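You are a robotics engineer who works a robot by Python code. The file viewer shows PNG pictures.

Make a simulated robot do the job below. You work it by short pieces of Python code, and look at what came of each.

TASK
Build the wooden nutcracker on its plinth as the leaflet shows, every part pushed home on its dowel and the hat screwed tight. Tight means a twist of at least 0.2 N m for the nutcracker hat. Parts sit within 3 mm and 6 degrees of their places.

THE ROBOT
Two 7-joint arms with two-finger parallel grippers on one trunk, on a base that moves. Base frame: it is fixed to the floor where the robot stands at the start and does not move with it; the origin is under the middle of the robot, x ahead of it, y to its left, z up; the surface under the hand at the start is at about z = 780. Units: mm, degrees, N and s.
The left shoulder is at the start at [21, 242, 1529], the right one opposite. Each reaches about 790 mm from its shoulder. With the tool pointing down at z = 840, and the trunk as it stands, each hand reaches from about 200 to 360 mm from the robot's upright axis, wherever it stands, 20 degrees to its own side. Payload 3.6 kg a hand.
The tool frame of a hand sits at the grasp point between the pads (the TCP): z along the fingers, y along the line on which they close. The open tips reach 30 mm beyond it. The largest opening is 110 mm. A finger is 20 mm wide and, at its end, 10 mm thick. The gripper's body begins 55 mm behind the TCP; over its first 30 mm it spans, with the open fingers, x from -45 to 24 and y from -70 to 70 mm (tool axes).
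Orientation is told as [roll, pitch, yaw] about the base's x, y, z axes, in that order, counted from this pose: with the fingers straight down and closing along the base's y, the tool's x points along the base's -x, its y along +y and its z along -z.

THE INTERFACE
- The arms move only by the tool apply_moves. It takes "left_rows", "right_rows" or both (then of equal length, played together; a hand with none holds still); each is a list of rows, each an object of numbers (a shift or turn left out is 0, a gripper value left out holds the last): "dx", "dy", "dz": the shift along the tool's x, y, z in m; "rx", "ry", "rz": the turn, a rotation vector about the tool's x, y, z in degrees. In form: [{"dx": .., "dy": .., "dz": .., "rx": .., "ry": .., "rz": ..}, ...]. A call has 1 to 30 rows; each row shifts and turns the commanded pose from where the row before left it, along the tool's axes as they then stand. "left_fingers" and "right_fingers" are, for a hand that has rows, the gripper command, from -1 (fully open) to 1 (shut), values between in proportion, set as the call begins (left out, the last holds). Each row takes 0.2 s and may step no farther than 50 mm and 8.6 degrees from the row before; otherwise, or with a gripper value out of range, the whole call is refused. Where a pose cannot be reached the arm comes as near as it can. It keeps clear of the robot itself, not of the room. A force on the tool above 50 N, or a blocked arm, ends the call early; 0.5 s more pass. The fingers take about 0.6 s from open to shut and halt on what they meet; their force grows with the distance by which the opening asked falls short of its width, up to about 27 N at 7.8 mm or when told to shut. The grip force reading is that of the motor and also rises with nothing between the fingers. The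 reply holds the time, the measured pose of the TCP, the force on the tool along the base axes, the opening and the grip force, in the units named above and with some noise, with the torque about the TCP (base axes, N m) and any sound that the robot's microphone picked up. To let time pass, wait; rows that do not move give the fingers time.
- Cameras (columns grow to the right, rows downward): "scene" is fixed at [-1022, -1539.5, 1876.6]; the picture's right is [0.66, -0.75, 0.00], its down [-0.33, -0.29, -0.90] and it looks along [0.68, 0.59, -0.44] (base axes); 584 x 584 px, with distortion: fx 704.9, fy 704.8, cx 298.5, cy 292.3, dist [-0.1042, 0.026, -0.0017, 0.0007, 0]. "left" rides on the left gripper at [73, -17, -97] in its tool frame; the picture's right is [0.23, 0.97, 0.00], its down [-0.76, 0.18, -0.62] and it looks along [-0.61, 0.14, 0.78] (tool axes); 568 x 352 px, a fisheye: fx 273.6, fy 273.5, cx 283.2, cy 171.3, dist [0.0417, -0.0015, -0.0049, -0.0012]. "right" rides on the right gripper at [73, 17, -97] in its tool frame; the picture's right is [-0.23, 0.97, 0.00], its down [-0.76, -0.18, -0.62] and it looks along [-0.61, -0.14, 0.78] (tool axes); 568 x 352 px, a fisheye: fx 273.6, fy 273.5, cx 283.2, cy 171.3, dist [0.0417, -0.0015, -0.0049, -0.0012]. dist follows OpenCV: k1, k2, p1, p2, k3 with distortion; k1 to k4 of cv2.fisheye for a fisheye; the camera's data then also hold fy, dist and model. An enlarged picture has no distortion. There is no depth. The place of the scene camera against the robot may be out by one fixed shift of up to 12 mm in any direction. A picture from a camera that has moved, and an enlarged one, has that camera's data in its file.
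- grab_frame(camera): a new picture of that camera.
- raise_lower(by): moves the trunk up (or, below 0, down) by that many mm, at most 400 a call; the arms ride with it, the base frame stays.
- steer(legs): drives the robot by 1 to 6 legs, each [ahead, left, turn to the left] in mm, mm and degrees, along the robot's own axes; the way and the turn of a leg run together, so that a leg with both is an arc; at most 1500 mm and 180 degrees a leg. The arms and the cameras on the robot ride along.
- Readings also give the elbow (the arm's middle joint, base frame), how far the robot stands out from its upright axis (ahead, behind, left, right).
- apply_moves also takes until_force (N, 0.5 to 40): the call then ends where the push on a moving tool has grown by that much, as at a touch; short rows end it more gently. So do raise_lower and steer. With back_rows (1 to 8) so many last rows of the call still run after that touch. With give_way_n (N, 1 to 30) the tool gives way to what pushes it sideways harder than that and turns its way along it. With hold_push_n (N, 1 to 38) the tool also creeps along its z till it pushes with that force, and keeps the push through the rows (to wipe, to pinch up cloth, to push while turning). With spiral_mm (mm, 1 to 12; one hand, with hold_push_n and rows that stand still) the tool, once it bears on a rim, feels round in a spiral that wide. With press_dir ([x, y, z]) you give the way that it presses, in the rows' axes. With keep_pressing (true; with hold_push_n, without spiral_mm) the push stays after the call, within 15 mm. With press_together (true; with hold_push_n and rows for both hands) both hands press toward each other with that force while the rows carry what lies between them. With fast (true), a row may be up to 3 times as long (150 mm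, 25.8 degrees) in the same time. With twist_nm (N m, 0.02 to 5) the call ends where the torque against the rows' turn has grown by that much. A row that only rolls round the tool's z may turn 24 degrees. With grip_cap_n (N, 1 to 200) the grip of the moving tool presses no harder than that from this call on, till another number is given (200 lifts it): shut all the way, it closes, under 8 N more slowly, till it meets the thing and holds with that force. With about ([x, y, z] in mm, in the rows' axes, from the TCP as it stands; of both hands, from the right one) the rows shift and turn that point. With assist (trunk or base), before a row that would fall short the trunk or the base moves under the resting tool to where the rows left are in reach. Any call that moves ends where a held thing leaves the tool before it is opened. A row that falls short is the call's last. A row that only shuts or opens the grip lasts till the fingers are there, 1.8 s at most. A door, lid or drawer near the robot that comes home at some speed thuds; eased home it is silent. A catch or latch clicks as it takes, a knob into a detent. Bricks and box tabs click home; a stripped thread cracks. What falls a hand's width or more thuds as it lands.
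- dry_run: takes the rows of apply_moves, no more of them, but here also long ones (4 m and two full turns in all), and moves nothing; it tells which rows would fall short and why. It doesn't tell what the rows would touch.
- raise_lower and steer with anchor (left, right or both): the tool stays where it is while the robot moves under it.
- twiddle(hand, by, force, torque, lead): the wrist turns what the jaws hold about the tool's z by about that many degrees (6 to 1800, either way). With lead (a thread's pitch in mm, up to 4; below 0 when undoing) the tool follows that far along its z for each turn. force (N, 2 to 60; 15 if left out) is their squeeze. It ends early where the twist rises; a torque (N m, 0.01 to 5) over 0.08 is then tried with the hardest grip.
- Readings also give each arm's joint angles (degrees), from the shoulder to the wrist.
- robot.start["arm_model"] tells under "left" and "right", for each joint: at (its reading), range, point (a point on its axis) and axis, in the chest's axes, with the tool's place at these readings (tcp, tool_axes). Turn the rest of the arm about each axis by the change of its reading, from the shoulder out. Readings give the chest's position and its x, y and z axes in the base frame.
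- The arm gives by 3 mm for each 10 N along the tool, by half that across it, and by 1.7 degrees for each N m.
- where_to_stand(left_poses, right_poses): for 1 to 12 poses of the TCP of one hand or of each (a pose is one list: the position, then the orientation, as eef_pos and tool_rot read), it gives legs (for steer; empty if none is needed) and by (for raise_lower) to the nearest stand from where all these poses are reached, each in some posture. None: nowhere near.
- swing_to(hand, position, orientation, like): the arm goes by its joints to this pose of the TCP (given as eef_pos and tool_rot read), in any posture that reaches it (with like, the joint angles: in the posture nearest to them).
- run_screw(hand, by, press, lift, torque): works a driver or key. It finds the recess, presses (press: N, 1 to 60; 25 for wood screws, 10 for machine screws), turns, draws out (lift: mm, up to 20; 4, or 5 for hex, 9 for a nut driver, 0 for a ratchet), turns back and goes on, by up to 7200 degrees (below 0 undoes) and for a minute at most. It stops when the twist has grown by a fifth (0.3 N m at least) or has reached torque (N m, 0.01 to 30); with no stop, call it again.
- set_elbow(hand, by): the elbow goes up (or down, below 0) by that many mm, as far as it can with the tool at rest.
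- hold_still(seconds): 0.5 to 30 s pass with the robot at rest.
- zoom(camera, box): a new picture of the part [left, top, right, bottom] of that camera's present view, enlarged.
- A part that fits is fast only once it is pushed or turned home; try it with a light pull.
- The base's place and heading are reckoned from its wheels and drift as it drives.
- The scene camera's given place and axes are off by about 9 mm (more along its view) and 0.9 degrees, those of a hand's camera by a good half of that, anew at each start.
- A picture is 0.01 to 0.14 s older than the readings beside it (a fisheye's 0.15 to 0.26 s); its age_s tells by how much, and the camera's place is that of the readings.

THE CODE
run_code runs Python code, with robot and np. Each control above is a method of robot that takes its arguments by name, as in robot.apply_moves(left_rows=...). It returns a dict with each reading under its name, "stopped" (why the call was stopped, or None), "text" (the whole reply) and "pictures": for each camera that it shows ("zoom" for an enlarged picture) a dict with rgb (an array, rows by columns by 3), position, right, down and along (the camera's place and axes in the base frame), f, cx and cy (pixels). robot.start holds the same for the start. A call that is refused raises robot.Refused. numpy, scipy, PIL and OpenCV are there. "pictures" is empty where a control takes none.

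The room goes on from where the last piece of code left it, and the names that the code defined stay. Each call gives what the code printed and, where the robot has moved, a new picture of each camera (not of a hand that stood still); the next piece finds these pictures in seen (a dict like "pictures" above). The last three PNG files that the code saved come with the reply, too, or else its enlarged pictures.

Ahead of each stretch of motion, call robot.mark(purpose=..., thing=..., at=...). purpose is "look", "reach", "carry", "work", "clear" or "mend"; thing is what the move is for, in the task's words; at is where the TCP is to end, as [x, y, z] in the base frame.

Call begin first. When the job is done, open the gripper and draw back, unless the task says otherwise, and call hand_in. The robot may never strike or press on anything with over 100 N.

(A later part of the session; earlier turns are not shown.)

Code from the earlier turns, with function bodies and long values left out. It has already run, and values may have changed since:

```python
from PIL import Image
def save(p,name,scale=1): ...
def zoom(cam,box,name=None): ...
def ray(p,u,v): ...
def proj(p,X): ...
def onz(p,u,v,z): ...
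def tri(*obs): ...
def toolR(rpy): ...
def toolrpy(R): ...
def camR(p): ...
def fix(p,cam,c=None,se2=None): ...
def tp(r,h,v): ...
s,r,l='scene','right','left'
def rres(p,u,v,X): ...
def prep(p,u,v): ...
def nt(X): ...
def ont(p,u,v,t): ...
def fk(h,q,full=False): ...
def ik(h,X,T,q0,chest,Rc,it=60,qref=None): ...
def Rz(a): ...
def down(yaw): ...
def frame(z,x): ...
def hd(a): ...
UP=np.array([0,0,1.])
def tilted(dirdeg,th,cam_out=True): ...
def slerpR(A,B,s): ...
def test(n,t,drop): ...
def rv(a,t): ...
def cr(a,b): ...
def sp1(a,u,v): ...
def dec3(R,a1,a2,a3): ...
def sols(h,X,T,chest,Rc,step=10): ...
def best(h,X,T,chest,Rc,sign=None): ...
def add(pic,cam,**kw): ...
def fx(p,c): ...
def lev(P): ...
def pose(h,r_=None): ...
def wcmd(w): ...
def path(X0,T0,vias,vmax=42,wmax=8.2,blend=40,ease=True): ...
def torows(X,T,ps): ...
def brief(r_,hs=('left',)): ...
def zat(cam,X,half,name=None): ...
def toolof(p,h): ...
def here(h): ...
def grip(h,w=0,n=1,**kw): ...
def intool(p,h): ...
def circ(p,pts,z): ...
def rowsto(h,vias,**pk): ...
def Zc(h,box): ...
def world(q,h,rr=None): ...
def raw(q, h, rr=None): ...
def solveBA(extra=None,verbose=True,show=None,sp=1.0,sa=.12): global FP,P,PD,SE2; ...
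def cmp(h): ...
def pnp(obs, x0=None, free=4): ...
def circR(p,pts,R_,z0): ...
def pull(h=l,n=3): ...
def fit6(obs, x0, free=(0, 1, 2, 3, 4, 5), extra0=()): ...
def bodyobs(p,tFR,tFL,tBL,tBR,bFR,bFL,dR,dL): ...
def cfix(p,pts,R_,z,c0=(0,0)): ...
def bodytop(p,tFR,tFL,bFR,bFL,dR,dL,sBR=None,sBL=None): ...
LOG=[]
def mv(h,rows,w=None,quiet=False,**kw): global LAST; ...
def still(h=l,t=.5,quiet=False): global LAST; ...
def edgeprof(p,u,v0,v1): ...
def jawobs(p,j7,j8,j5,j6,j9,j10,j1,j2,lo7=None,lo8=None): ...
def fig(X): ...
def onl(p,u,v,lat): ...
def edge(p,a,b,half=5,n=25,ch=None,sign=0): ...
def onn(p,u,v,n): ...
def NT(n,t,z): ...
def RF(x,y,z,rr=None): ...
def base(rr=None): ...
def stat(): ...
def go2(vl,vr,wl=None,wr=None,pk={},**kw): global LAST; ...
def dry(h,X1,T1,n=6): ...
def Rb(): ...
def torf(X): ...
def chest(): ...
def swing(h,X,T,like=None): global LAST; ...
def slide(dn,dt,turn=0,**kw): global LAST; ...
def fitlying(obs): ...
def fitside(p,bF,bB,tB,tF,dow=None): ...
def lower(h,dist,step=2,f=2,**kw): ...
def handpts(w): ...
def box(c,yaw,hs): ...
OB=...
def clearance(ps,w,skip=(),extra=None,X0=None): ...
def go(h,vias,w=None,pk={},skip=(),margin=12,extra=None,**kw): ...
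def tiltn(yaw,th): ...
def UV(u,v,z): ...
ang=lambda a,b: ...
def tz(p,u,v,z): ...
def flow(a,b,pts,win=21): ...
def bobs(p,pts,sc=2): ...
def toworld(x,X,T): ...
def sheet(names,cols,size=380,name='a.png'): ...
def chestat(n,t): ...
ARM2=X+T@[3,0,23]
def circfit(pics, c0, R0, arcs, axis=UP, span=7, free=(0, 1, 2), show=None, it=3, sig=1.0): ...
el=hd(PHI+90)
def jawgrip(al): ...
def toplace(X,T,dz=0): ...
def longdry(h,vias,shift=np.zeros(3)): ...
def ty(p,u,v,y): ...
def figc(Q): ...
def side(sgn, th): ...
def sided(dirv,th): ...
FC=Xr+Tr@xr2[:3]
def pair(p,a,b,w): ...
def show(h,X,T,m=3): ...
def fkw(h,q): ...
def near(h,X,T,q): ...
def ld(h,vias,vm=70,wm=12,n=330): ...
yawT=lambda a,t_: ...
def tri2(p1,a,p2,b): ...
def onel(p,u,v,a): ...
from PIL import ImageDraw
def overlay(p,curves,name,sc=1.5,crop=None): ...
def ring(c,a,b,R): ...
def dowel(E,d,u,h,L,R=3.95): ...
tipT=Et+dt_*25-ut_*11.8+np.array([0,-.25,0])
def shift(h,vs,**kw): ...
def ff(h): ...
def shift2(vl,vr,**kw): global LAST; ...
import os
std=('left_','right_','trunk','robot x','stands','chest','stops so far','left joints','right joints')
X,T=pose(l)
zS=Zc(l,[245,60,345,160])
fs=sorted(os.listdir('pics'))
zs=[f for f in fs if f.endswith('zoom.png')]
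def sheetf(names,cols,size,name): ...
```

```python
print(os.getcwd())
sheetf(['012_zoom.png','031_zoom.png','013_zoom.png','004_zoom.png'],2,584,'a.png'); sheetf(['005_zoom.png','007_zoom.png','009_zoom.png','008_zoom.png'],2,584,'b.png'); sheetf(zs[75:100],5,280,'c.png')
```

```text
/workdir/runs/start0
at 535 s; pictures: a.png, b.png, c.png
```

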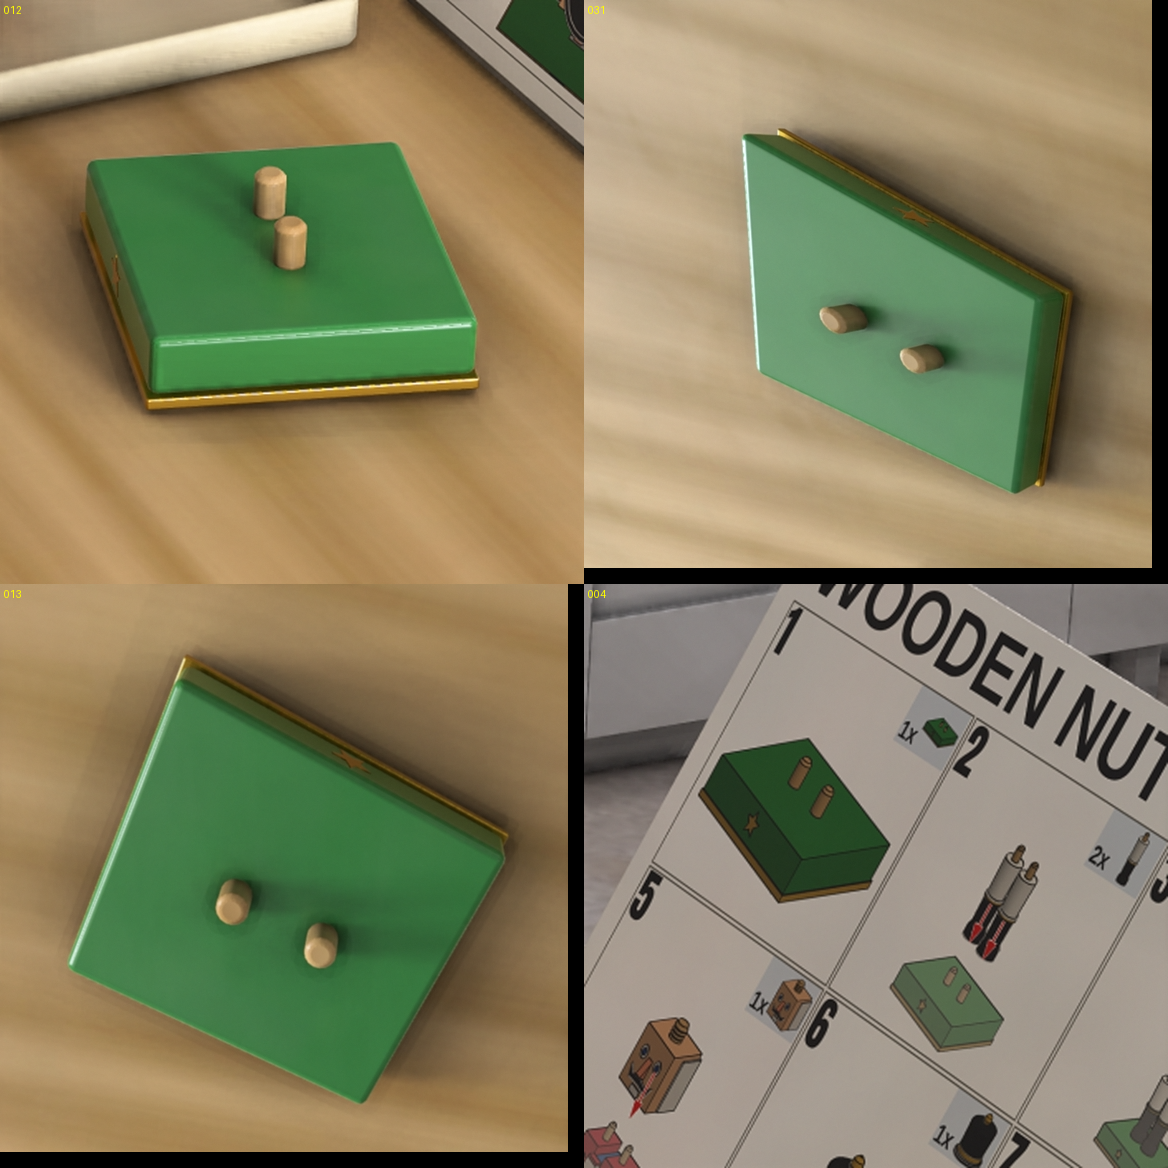

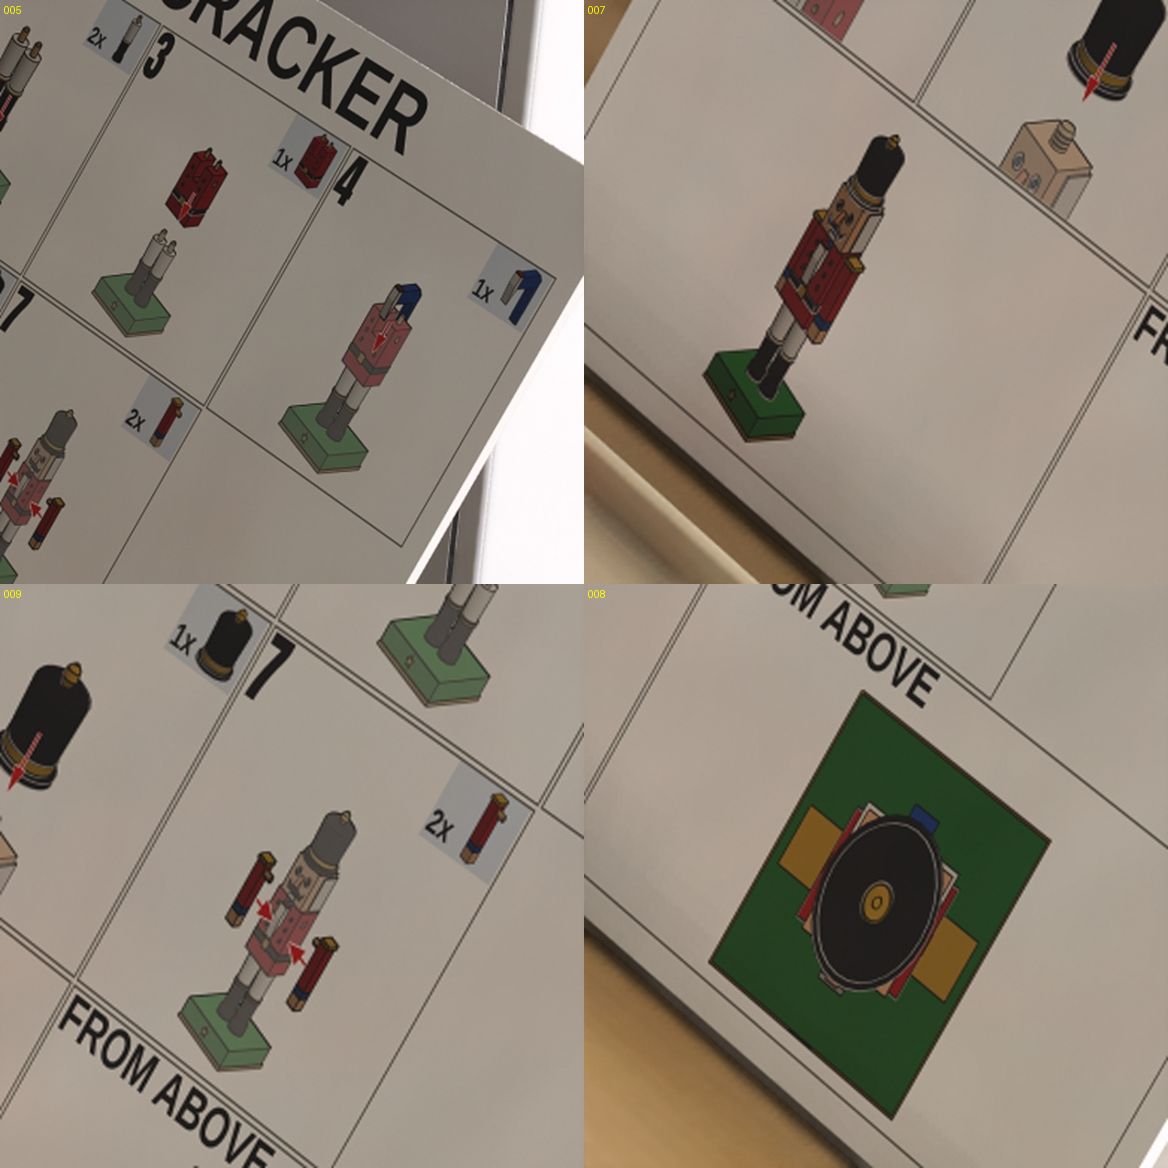

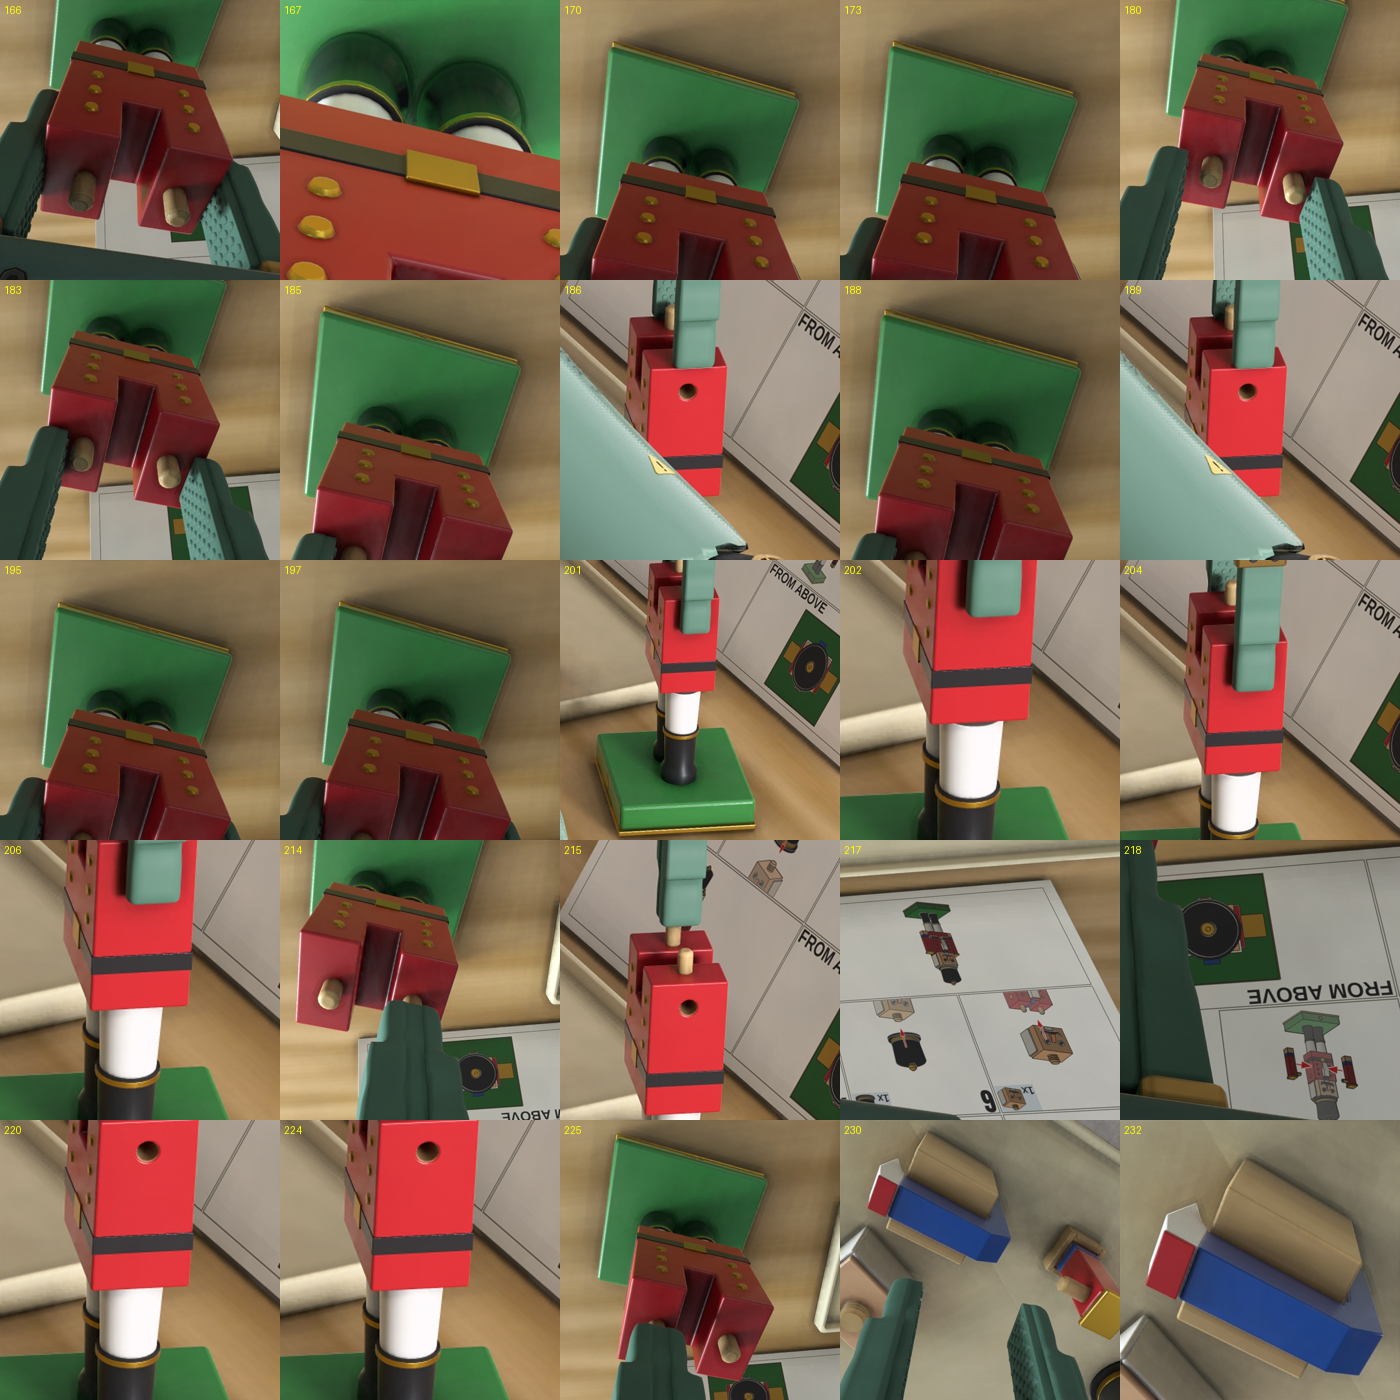

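```python
import json
def loadp(n):
    d=json.load(open(f'pics/{n}.json')); d['rgb']=np.array(Image.open(f'pics/{n}.png').convert('RGB')); return d
p201=loadp('201_zoom'); print({k:v for k,v in p201.items() if k!='rgb'})
save(p201,'a.png',2.4)
sheetf(zs[190:220],6,240,'b.png'); sheetf(zs[220:250],6,240,'c.png')
```

```text
{'position': [-1022.0, -1539.5, 1876.6], 'right': [0.6585, -0.7526, 0.0], 'down': [-0.3288, -0.2876, -0.8995], 'along': [0.677, 0.5923, -0.4368], 'f': 5857.8, 'cx': -220.5, 'cy': 19.1, 'age_s': 0.107}
at 535 s; pictures: a.png, b.png, c.png
```

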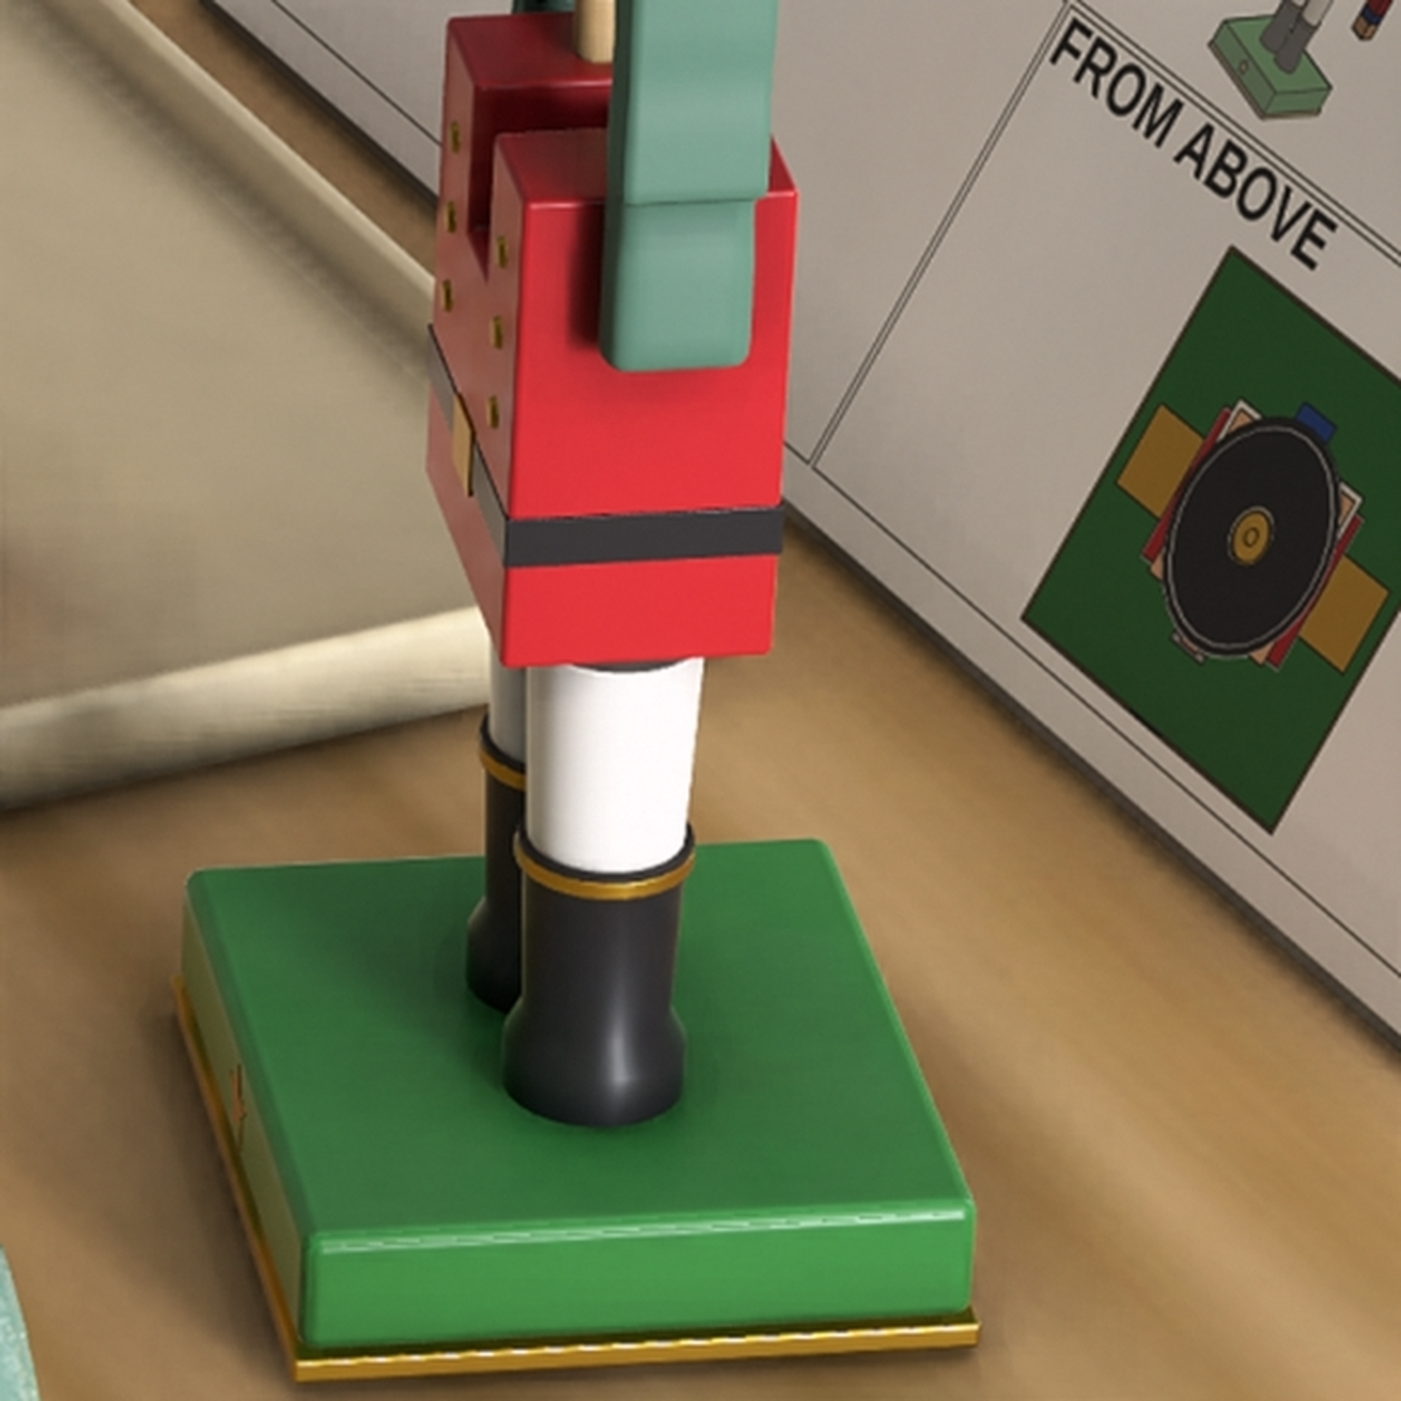

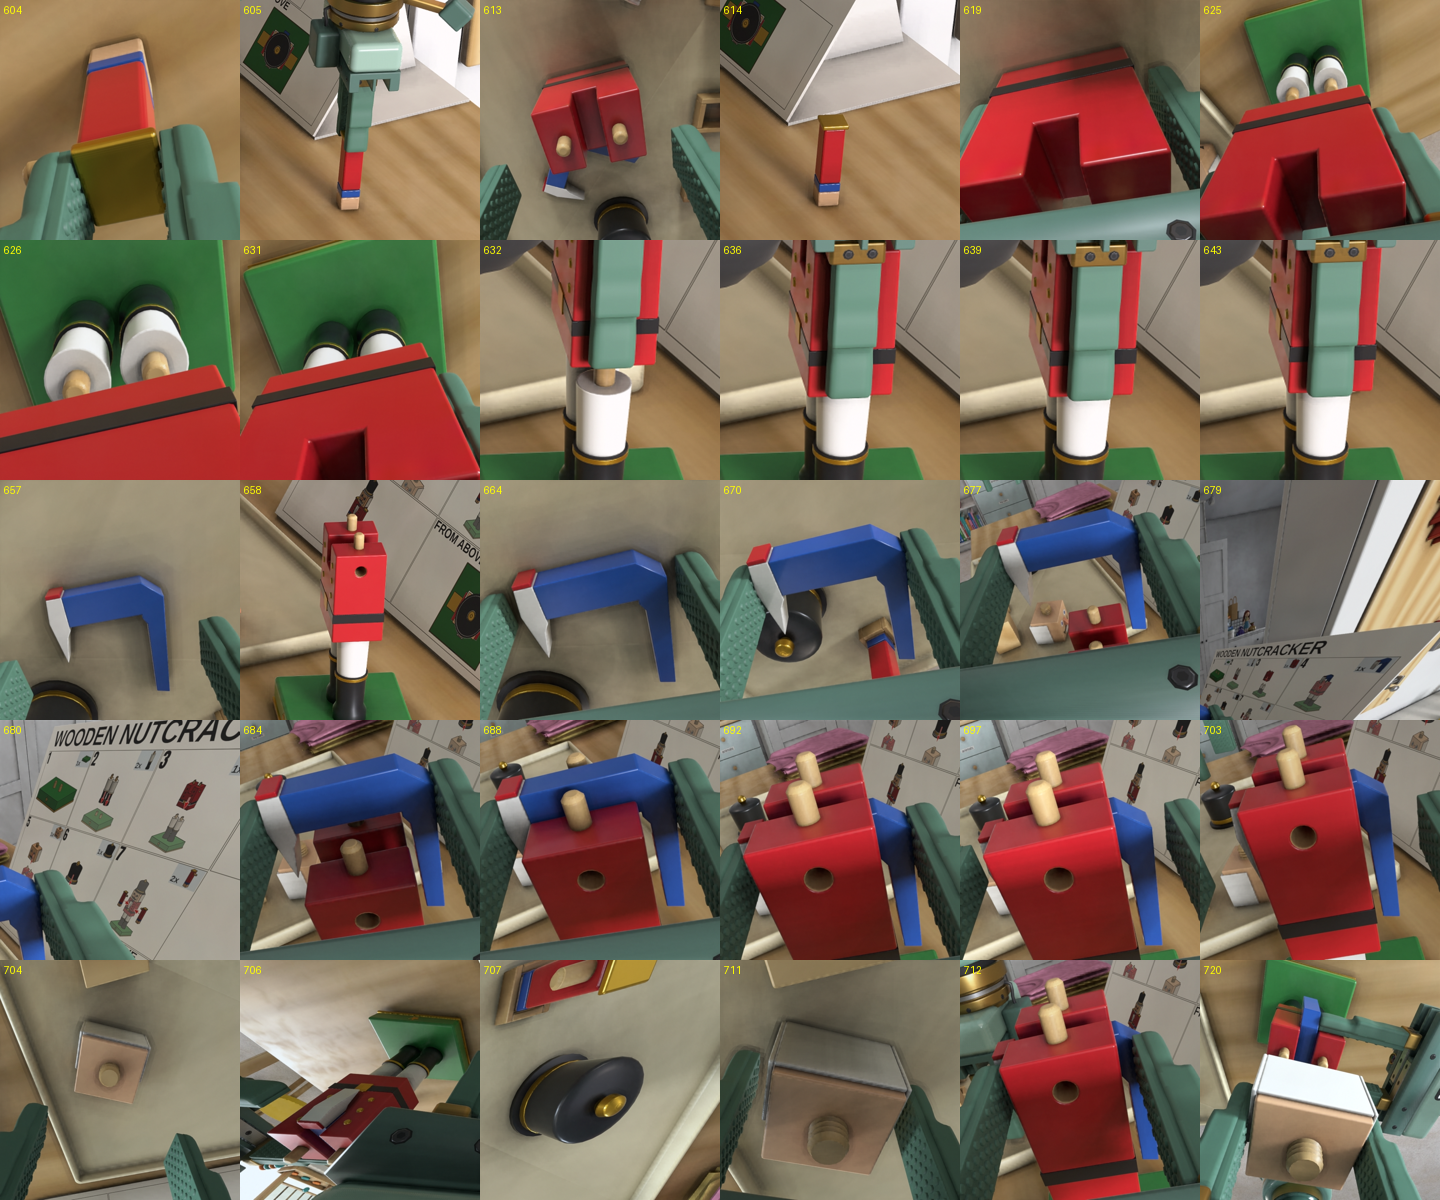

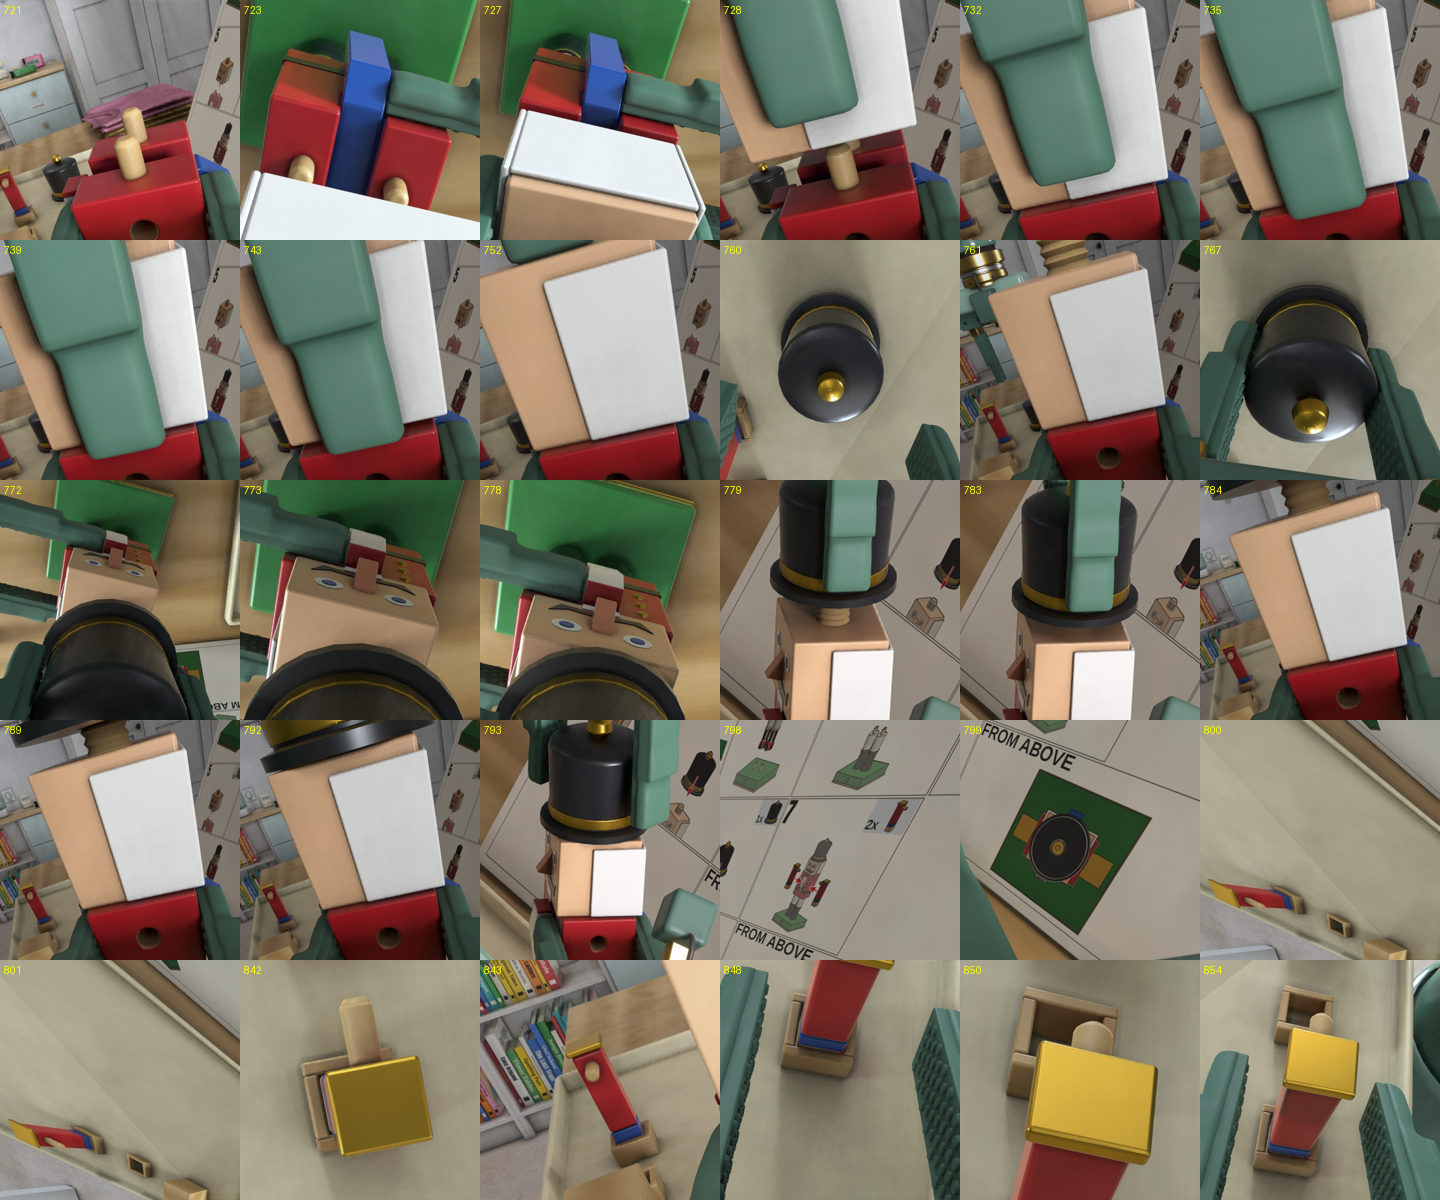

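```python
P=dict(p201)
for k in ('position','right','down','along'): P[k]=np.array(P[k])
Pf=fx(P,'scene')
sc=2.4
cn=np.array([(185,873),(825,838),(978,1203),(303,1240)])/sc
for nm,PP in (('raw',P),('cal',Pf)):
    Q=np.array([onz(PP,u,v,804) for u,v in cn]); c=Q.mean(0); e_b=(Q[1]-Q[0]+Q[2]-Q[3]); e_l=(Q[0]-Q[3]+Q[1]-Q[2]); print(nm,c,np.linalg.norm(e_b)/2,np.linalg.norm(e_l)/2,np.degrees(np.arctan2(e_b[1],e_b[0])),np.degrees(np.arctan2(e_l[1],e_l[0]))-90)
    e_b/=np.linalg.norm(e_b); e_l=np.cross(UP,e_b)
    def onl_(u,v,a):
        o,d=ray(PP,u/sc,v/sc); W=o+d*(a-(o-c)@e_l)/(d@e_l); return np.array([(W-c)@e_b,W[2]]).round(2)
    for name,a,pts in (('boot',-14.5,((503,1075),(685,1075))),('ring',-14.5,((514,850),(696,850))),('legtop',-14.5,((528,680),(701,680))),('body bot',-30,((500,667),(773,653))),('body top',-30,((523,202),(799,189))),('plinth side top',-np.linalg.norm(Q[0]-Q[3])/2,((303,1240),(978,1203))),('plinth bottom',-np.linalg.norm(Q[0]-Q[3])/2-1,((295,1381),(980,1344)))):
        A_,B_=onl_(*pts[0],a),onl_(*pts[1],a); print('  ',name,A_,B_,'mid',((A_+B_)/2).round(2))
```

```text
raw [ 491.25 -438.8   804.  ] 101.62700183379012 112.3411126334296 -42.61508845112485 -42.27300616290783
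   boot [-13.27 806.  ] [ 14.77 804.25] mid [  0.75 805.12]
   ring [-12.86 844.95] [ 14.96 843.28] mid [  1.05 844.12]
   legtop [-11.69 873.92] [ 14.59 872.38] mid [  1.45 873.15]
   body bot [-19.01 884.9 ] [ 22.01 884.86] mid [  1.5  884.88]
   body top [-18.1  961.78] [ 22.71 961.7 ] mid [  2.3  961.74]
   plinth side top [-50.64 804.  ] [ 51.37 803.85] mid [  0.36 803.92]
   plinth bottom [-51.39 780.23] [ 52.61 779.86] mid [  0.61 780.04]
cal [ 438.31 -500.67  804.  ] 99.03295098838423 106.92661636509217 -42.36858089636792 -42.22644476988019
   boot [-13.16 806.41] [ 14.17 804.69] mid [  0.5  805.55]
   ring [-13.05 844.57] [ 14.06 842.94] mid [  0.5  843.76]
   legtop [-12.12 872.95] [ 13.48 871.45] mid [  0.68 872.2 ]
   body bot [-19.54 884.13] [ 20.39 884.11] mid [  0.43 884.12]
   body top [-19.22 959.34] [ 20.49 959.29] mid [  0.63 959.32]
   plinth side top [-49.58 804.  ] [ 49.91 803.84] mid [  0.16 803.92]
   plinth bottom [-50.15 780.7 ] [ 51.29 780.32] mid [  0.57 780.51]
at 535 s; pictures: none, as the robot has not moved
```

```python
robot.mark(purpose='work',thing='nutcracker arm',at=[float(v) for v in pose(l)[0]-el*2])
shift2([-el*1.1]*6+[el*0]*5,[el*1.1]*6+[el*0]*5)
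X,T=pose(l); print('tip',figc(X+T@tipT))
zS=Zc(l,[245,60,345,160]); wS=world(zS,l); save(zS,'a.png',2)
```

```text
t 536.8 stopped: None
  left [465.9, -459.8, 948.8] [-0.8, 59.6, 44.8] F [7.3, 5.5, 0.6] M [0.18, -0.18, 0.01] w 17.1 26.8 q [49.6, 23.4, -57.5, 80.5, 127.8, -81.5, 127.9] elb [464.6, -80.9, 1056.6]
  right [394.8, -532.8, 939.0] [-131.2, 89.9, 94.2] F [-8.9, -6.3, 3.2] M [-0.07, 0.06, 0.14] w 39.8 27.0 q [36.1, 50.4, -73.7, 99.1, -1.7, 34.6, -152.2] elb [25.1, -761.9, 1071.5]
  > left joints allow a turn about the tool's z of: [320.0, -70.0]
  > right joints allow a turn about the tool's z of: [360.0, -60.0]
  > stops so far: 2, the hardest at 56 N
F [1.3 9.  0.6] [ -1.9 -10.7   3.2]
tip [  0.77  13.12 944.92]
at 537 s; pictures: scene, right, a.png
```

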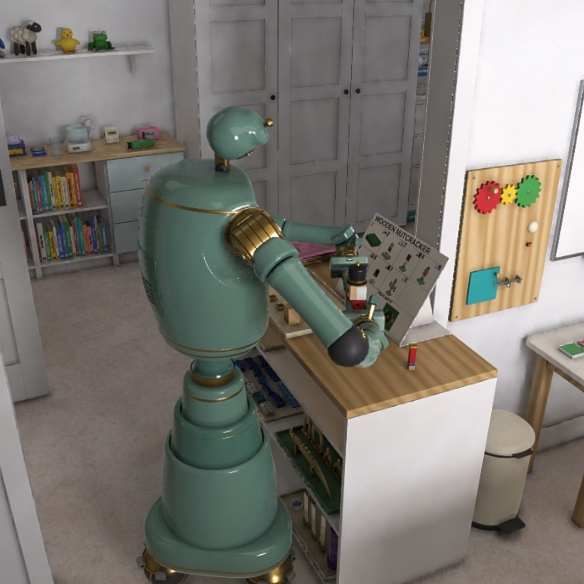

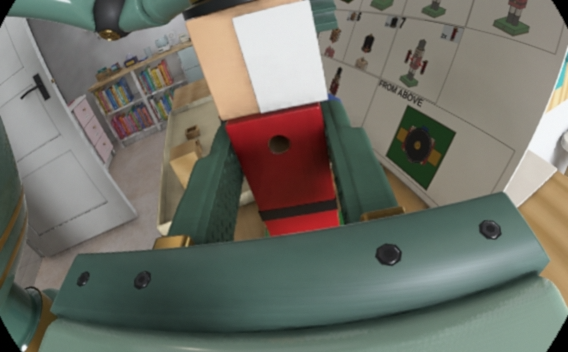

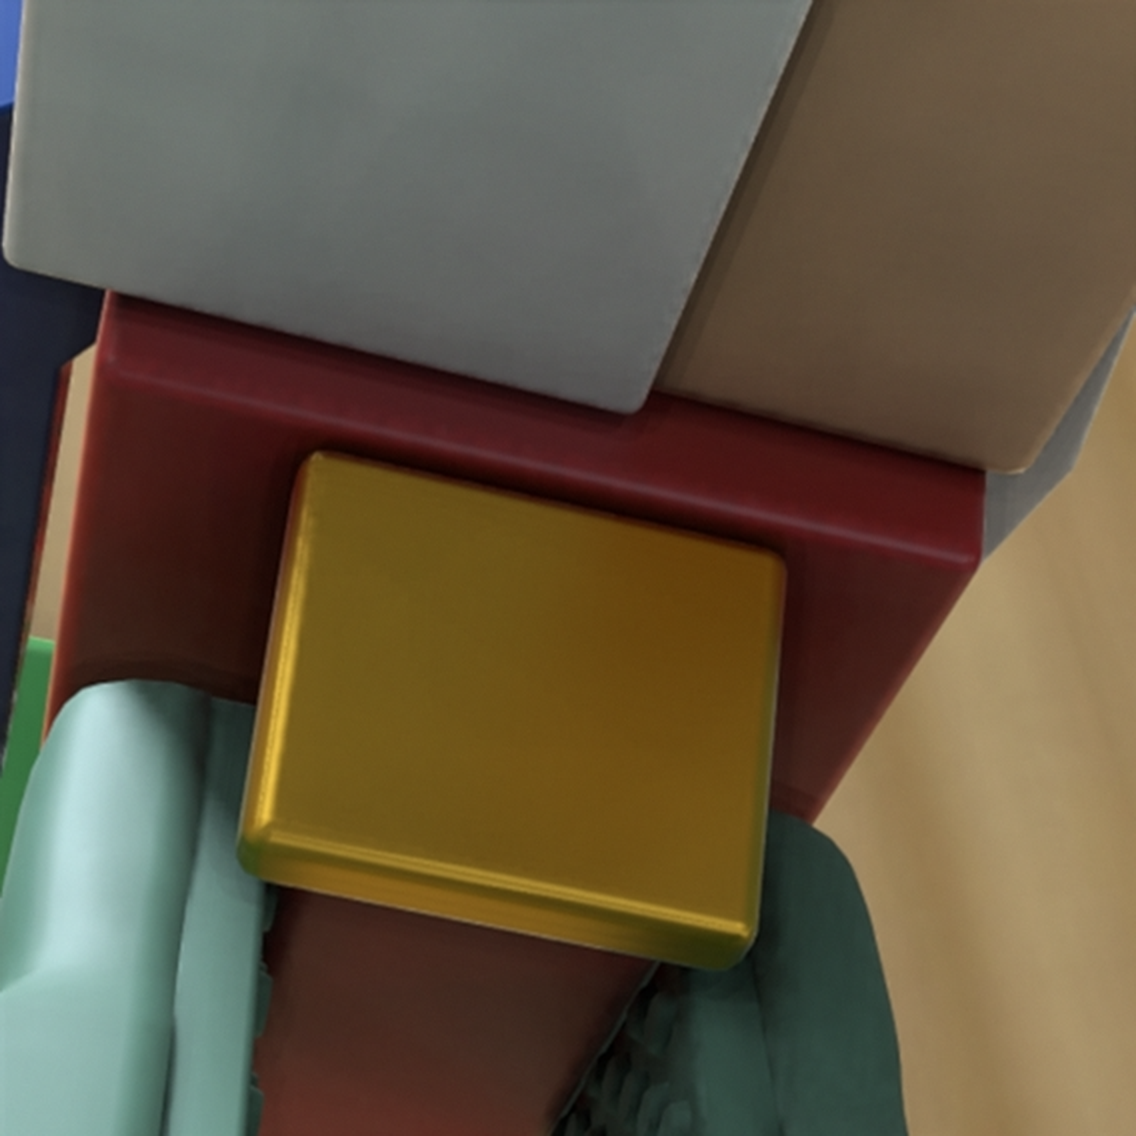

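```python
shift2([-el*1.1]*3+[el*0]*5,[el*1.1]*3+[el*0]*5)
X,T=pose(l); print('tip',figc(X+T@tipT))
zS=Zc(l,[245,60,345,160]); wS=world(zS,l); save(zS,'a.png',2)
```

```text
t 538.5 stopped: None
  left [467.0, -461.0, 948.9] [-0.2, 59.3, 44.9] F [13.2, 13.2, -0.3] M [0.15, -0.16, -0.03] w 17.1 26.9 q [50.1, 23.1, -57.8, 80.1, 127.9, -81.9, 128.3] elb [463.2, -79.6, 1058.0]
  right [394.4, -532.6, 939.2] [-140.7, 89.7, 84.4] F [-13.6, -12.2, 4.5] M [0.03, -0.07, 0.06] w 39.8 27.1 q [35.7, 50.3, -73.3, 99.0, -1.5, 34.6, -152.4] elb [22.3, -759.8, 1071.3]
  > left joints allow a turn about the tool's z of: [320.0, -70.0]
  > right joints allow a turn about the tool's z of: [360.0, -60.0]
  > stops so far: 2, the hardest at 56 N
F [ 0.  18.7 -0.3] [ -1.  -18.2   4.5]
tip [  2.01  13.06 944.76]
at 539 s; pictures: scene, right, a.png
```

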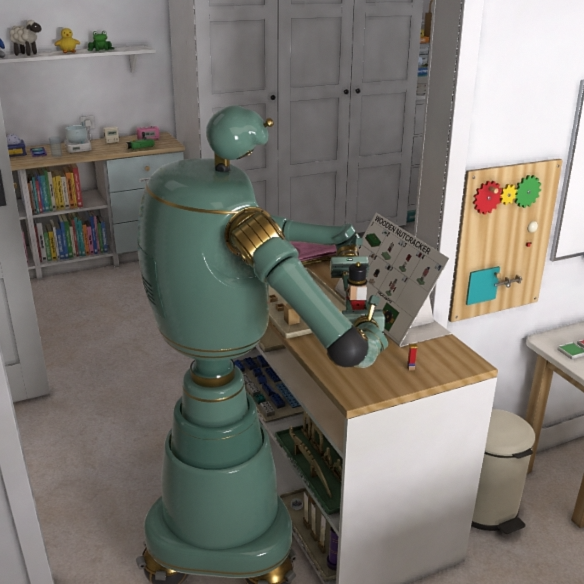

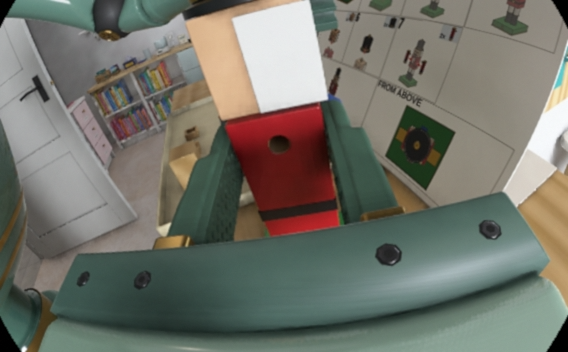

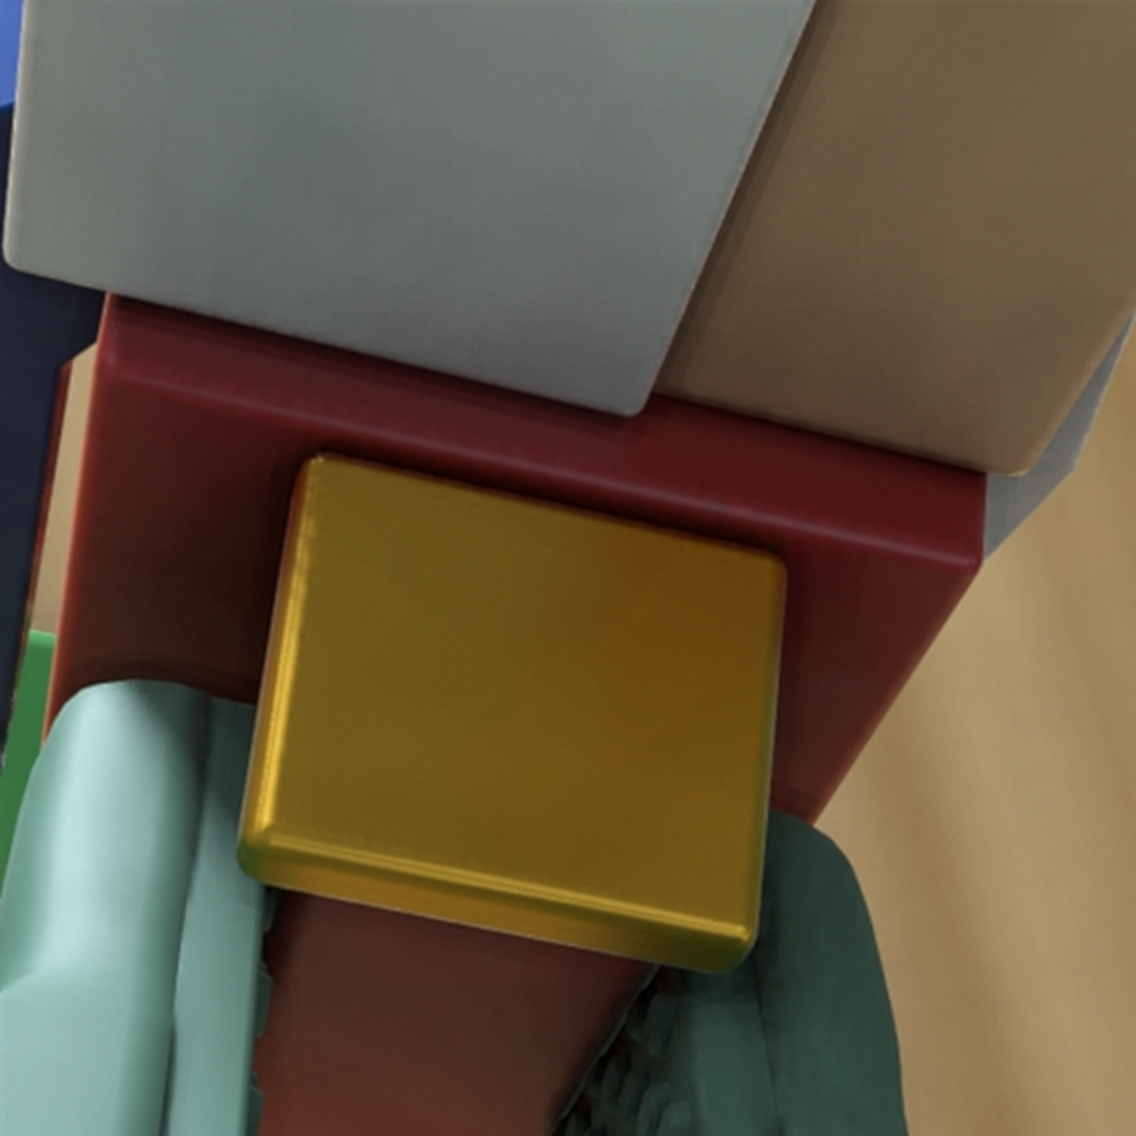

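```python
X,T=pose(l)
for a in (27,28,29):
    A_,B_=onel(wS,99/2,352/2,a),onel(wS,985/2,564/2,a); C_,D_=onel(wS,305/2,450/2,a),onel(wS,790/2,554/2,a)
    print(a,np.linalg.norm(A_-B_).round(2),np.linalg.norm(C_-D_).round(2),figc((A_+B_)/2),figc((C_+D_)/2),T.T@((C_+D_)/2-X))
shift2([el*1.8]*4+[el*0]*3,[-el*1.8]*4+[el*0]*3)
for k in ('rhand','rcam','rfing'): OB.pop(k,None)
print(figc(ARM2))
for th in (60,70):
    T2=side(-1,th); G2=ARM2-el*24.3-UP*9.2; P2=G2-T2[:,2]*34
    Xr,Tr=pose(r); Gi2=FC-el*64+UP*946
    print(th,ld(r,[(Xr-el*75+UP*8,Tr,40),(P2-T2[:,2]*25+UP*15,T2,25),(P2,T2,1),(G2,T2,1),(G2+UP*60,T2,30),(Gi2-el*50,T2,30),(Gi2,T2)],60,10)[1]); show(r,G2,T2,25); print(); show(r,Gi2,T2,25)
```

```text
27 39.63 21.99 [  1.77  27.   957.19] [  1.21  27.   954.29] [23.1   0.16 28.34]
28 39.12 21.71 [  1.99  28.   958.5 ] [  1.44  28.   955.64] [23.74 -0.07 26.79]
29 38.61 21.42 [  2.21  29.   959.8 ] [  1.67  29.   956.98] [24.39 -0.3  25.25]
t 540.0 stopped: None
  left [466.7, -460.9, 948.6] [-0.4, 59.8, 44.8] F [3.4, 2.0, 1.6] M [0.1, -0.08, 0.09] w 17.1 26.9 q [49.9, 23.2, -57.7, 80.1, 128.1, -81.8, 127.9] elb [460.8, -80.6, 1057.9]
  right [394.3, -532.7, 939.4] [-107.5, 89.8, 117.7] F [-3.0, 0.2, -0.2] M [-0.08, 0.11, 0.04] w 39.8 27.1 q [35.9, 50.5, -73.5, 99.1, -1.8, 34.6, -152.0] elb [18.9, -762.7, 1070.3]
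  > left joints allow a turn about the tool's z of: [320.0, -70.0]
  > right joints allow a turn about the tool's z of: [360.0, -60.0]
  > stops so far: 2, the hardest at 56 N
F [1.  3.8 1.6] [-2.3 -2.  -0.2]
[ 147.09 -124.04  858.51]
60 every row is in reach
   -1 29 [ 34  41 -43  66 135 -64 106] [ 348. -657. 1051.]
   -1 40 [ 28  35 -26  66 124 -74 112] [ 338. -633. 1025.]
   -1 49 [ 25  28 -12  66 115 -84 117] [ 335. -604. 1005.]
   -1 43 [ 24  20   1  66 107 -95 121] [ 337. -571.  990.]
   -1 35 [  25   12   14   66  100 -106  123] [ 346. -537.  982.]
   -1 28 [  28    5   26   66   93 -117  124] [ 360. -504.  982.]
   1 40 [  65   48 -104   66  -18   47 -132] [ 404. -681. 1136.]
   1 51 [  53   49  -82   66  -40   50 -121] [ 382. -682. 1108.]
   1 59 [  42   46  -61   66  -61   56 -113] [ 363. -673. 1079.]
   1 63 [  34   41  -43   66  -80   64 -109] [ 348. -657. 1051.]
   1 58 [  28   35  -26   66  -97   74 -109] [ 338. -633. 1025.]
   1 50 [  25   28  -12   66 -114   84 -112] [ 335. -604. 1005.]
   1 34 [  24   20    1   66 -130   95 -117] [ 337. -571.  990.]

   -1 27 [  76   59 -111  117  115   -5  127] [ 380. -719. 1185.]
   -1 26 [ 51  60 -81 117  97 -20 146] [ 343. -721. 1136.]
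   1 27 [  76   59 -111  117  -68    5  -55] [ 380. -719. 1185.]
   1 27 [ 51  60 -81 117 -94  20 -44] [ 343. -721. 1136.]
   1 27 [  30   55  -55  117 -104   35  -49] [ 308. -707. 1086.]
   1 27 [  16   46  -35  117 -113   51  -56] [ 278. -678. 1040.]
   1 27 [   9   36  -21  117 -123   66  -64] [ 255. -636. 1000.]
   1 27 [   5   24  -11  117 -133   82  -74] [ 240. -583.  970.]
70 every row is in reach
   -1 25 [  69   43 -121   57 -139  -63   57] [ 424. -662. 1135.]
   -1 25 [ 29  33 -27  57 139 -77 101] [ 344. -625. 1022.]
   -1 36 [ 26  27 -12  57 128 -86 107] [ 340. -600. 1005.]
   -1 43 [ 26  20   2  57 119 -96 112] [ 343. -572.  993.]
   -1 36 [  27   13   15   57  110 -106  115] [ 351. -543.  986.]
   -1 30 [  29    7   27   57  102 -116  118] [ 364. -515.  986.]
   1 25 [  60   45 -101   57  -10   60 -147] [ 403. -669. 1114.]
   1 35 [  50   45  -81   57  -29   61 -137] [ 383. -668. 1091.]
   1 42 [  41   43  -61   57  -49   64 -130] [ 366. -661. 1067.]
   1 47 [  34   39  -43   57  -67   70 -125] [ 352. -646. 1043.]
   1 49 [  29   33  -27   57  -85   77 -123] [ 344. -625. 1022.]
   1 49 [  26   27  -12   57 -102   86 -123] [ 340. -600. 1005.]
   1 43 [  26   20    2   57 -119   96 -126] [ 343. -572.  993.]
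   1 27 [  27   13   15   57 -137  106 -132] [ 351. -543.  986.]

   -1 31 [ 26  55 -53 113 117 -28 120] [ 295. -706. 1078.]
   -1 31 [ 13  46 -34 113 108 -43 130] [ 264. -676. 1035.]
   -1 31 [  5  35 -20 113 104 -58 135] [ 240. -635.  998.]
   -1 31 [  2  24  -9 113 102 -73 139] [ 225. -583.  969.]
   -1 30 [  1  12   0 113 101 -89 142] [ 221. -525.  951.]
   1 31 [ 46  60 -79 113 -44  15 -95] [ 332. -720. 1124.]
   1 31 [ 26  55 -53 113 -77  28 -75] [ 295. -706. 1078.]
   1 31 [ 13  46 -34 113 -94  42 -72] [ 264. -676. 1035.]
   1 31 [   5   35  -20  113 -107   58  -76] [ 240. -635.  998.]
   1 31 [   2   24   -9  113 -119   73  -82] [ 225. -583.  969.]
   1 31 [   1   12    0  113 -131   89  -91] [ 221. -525.  951.]
at 540 s; pictures: scene, right
```

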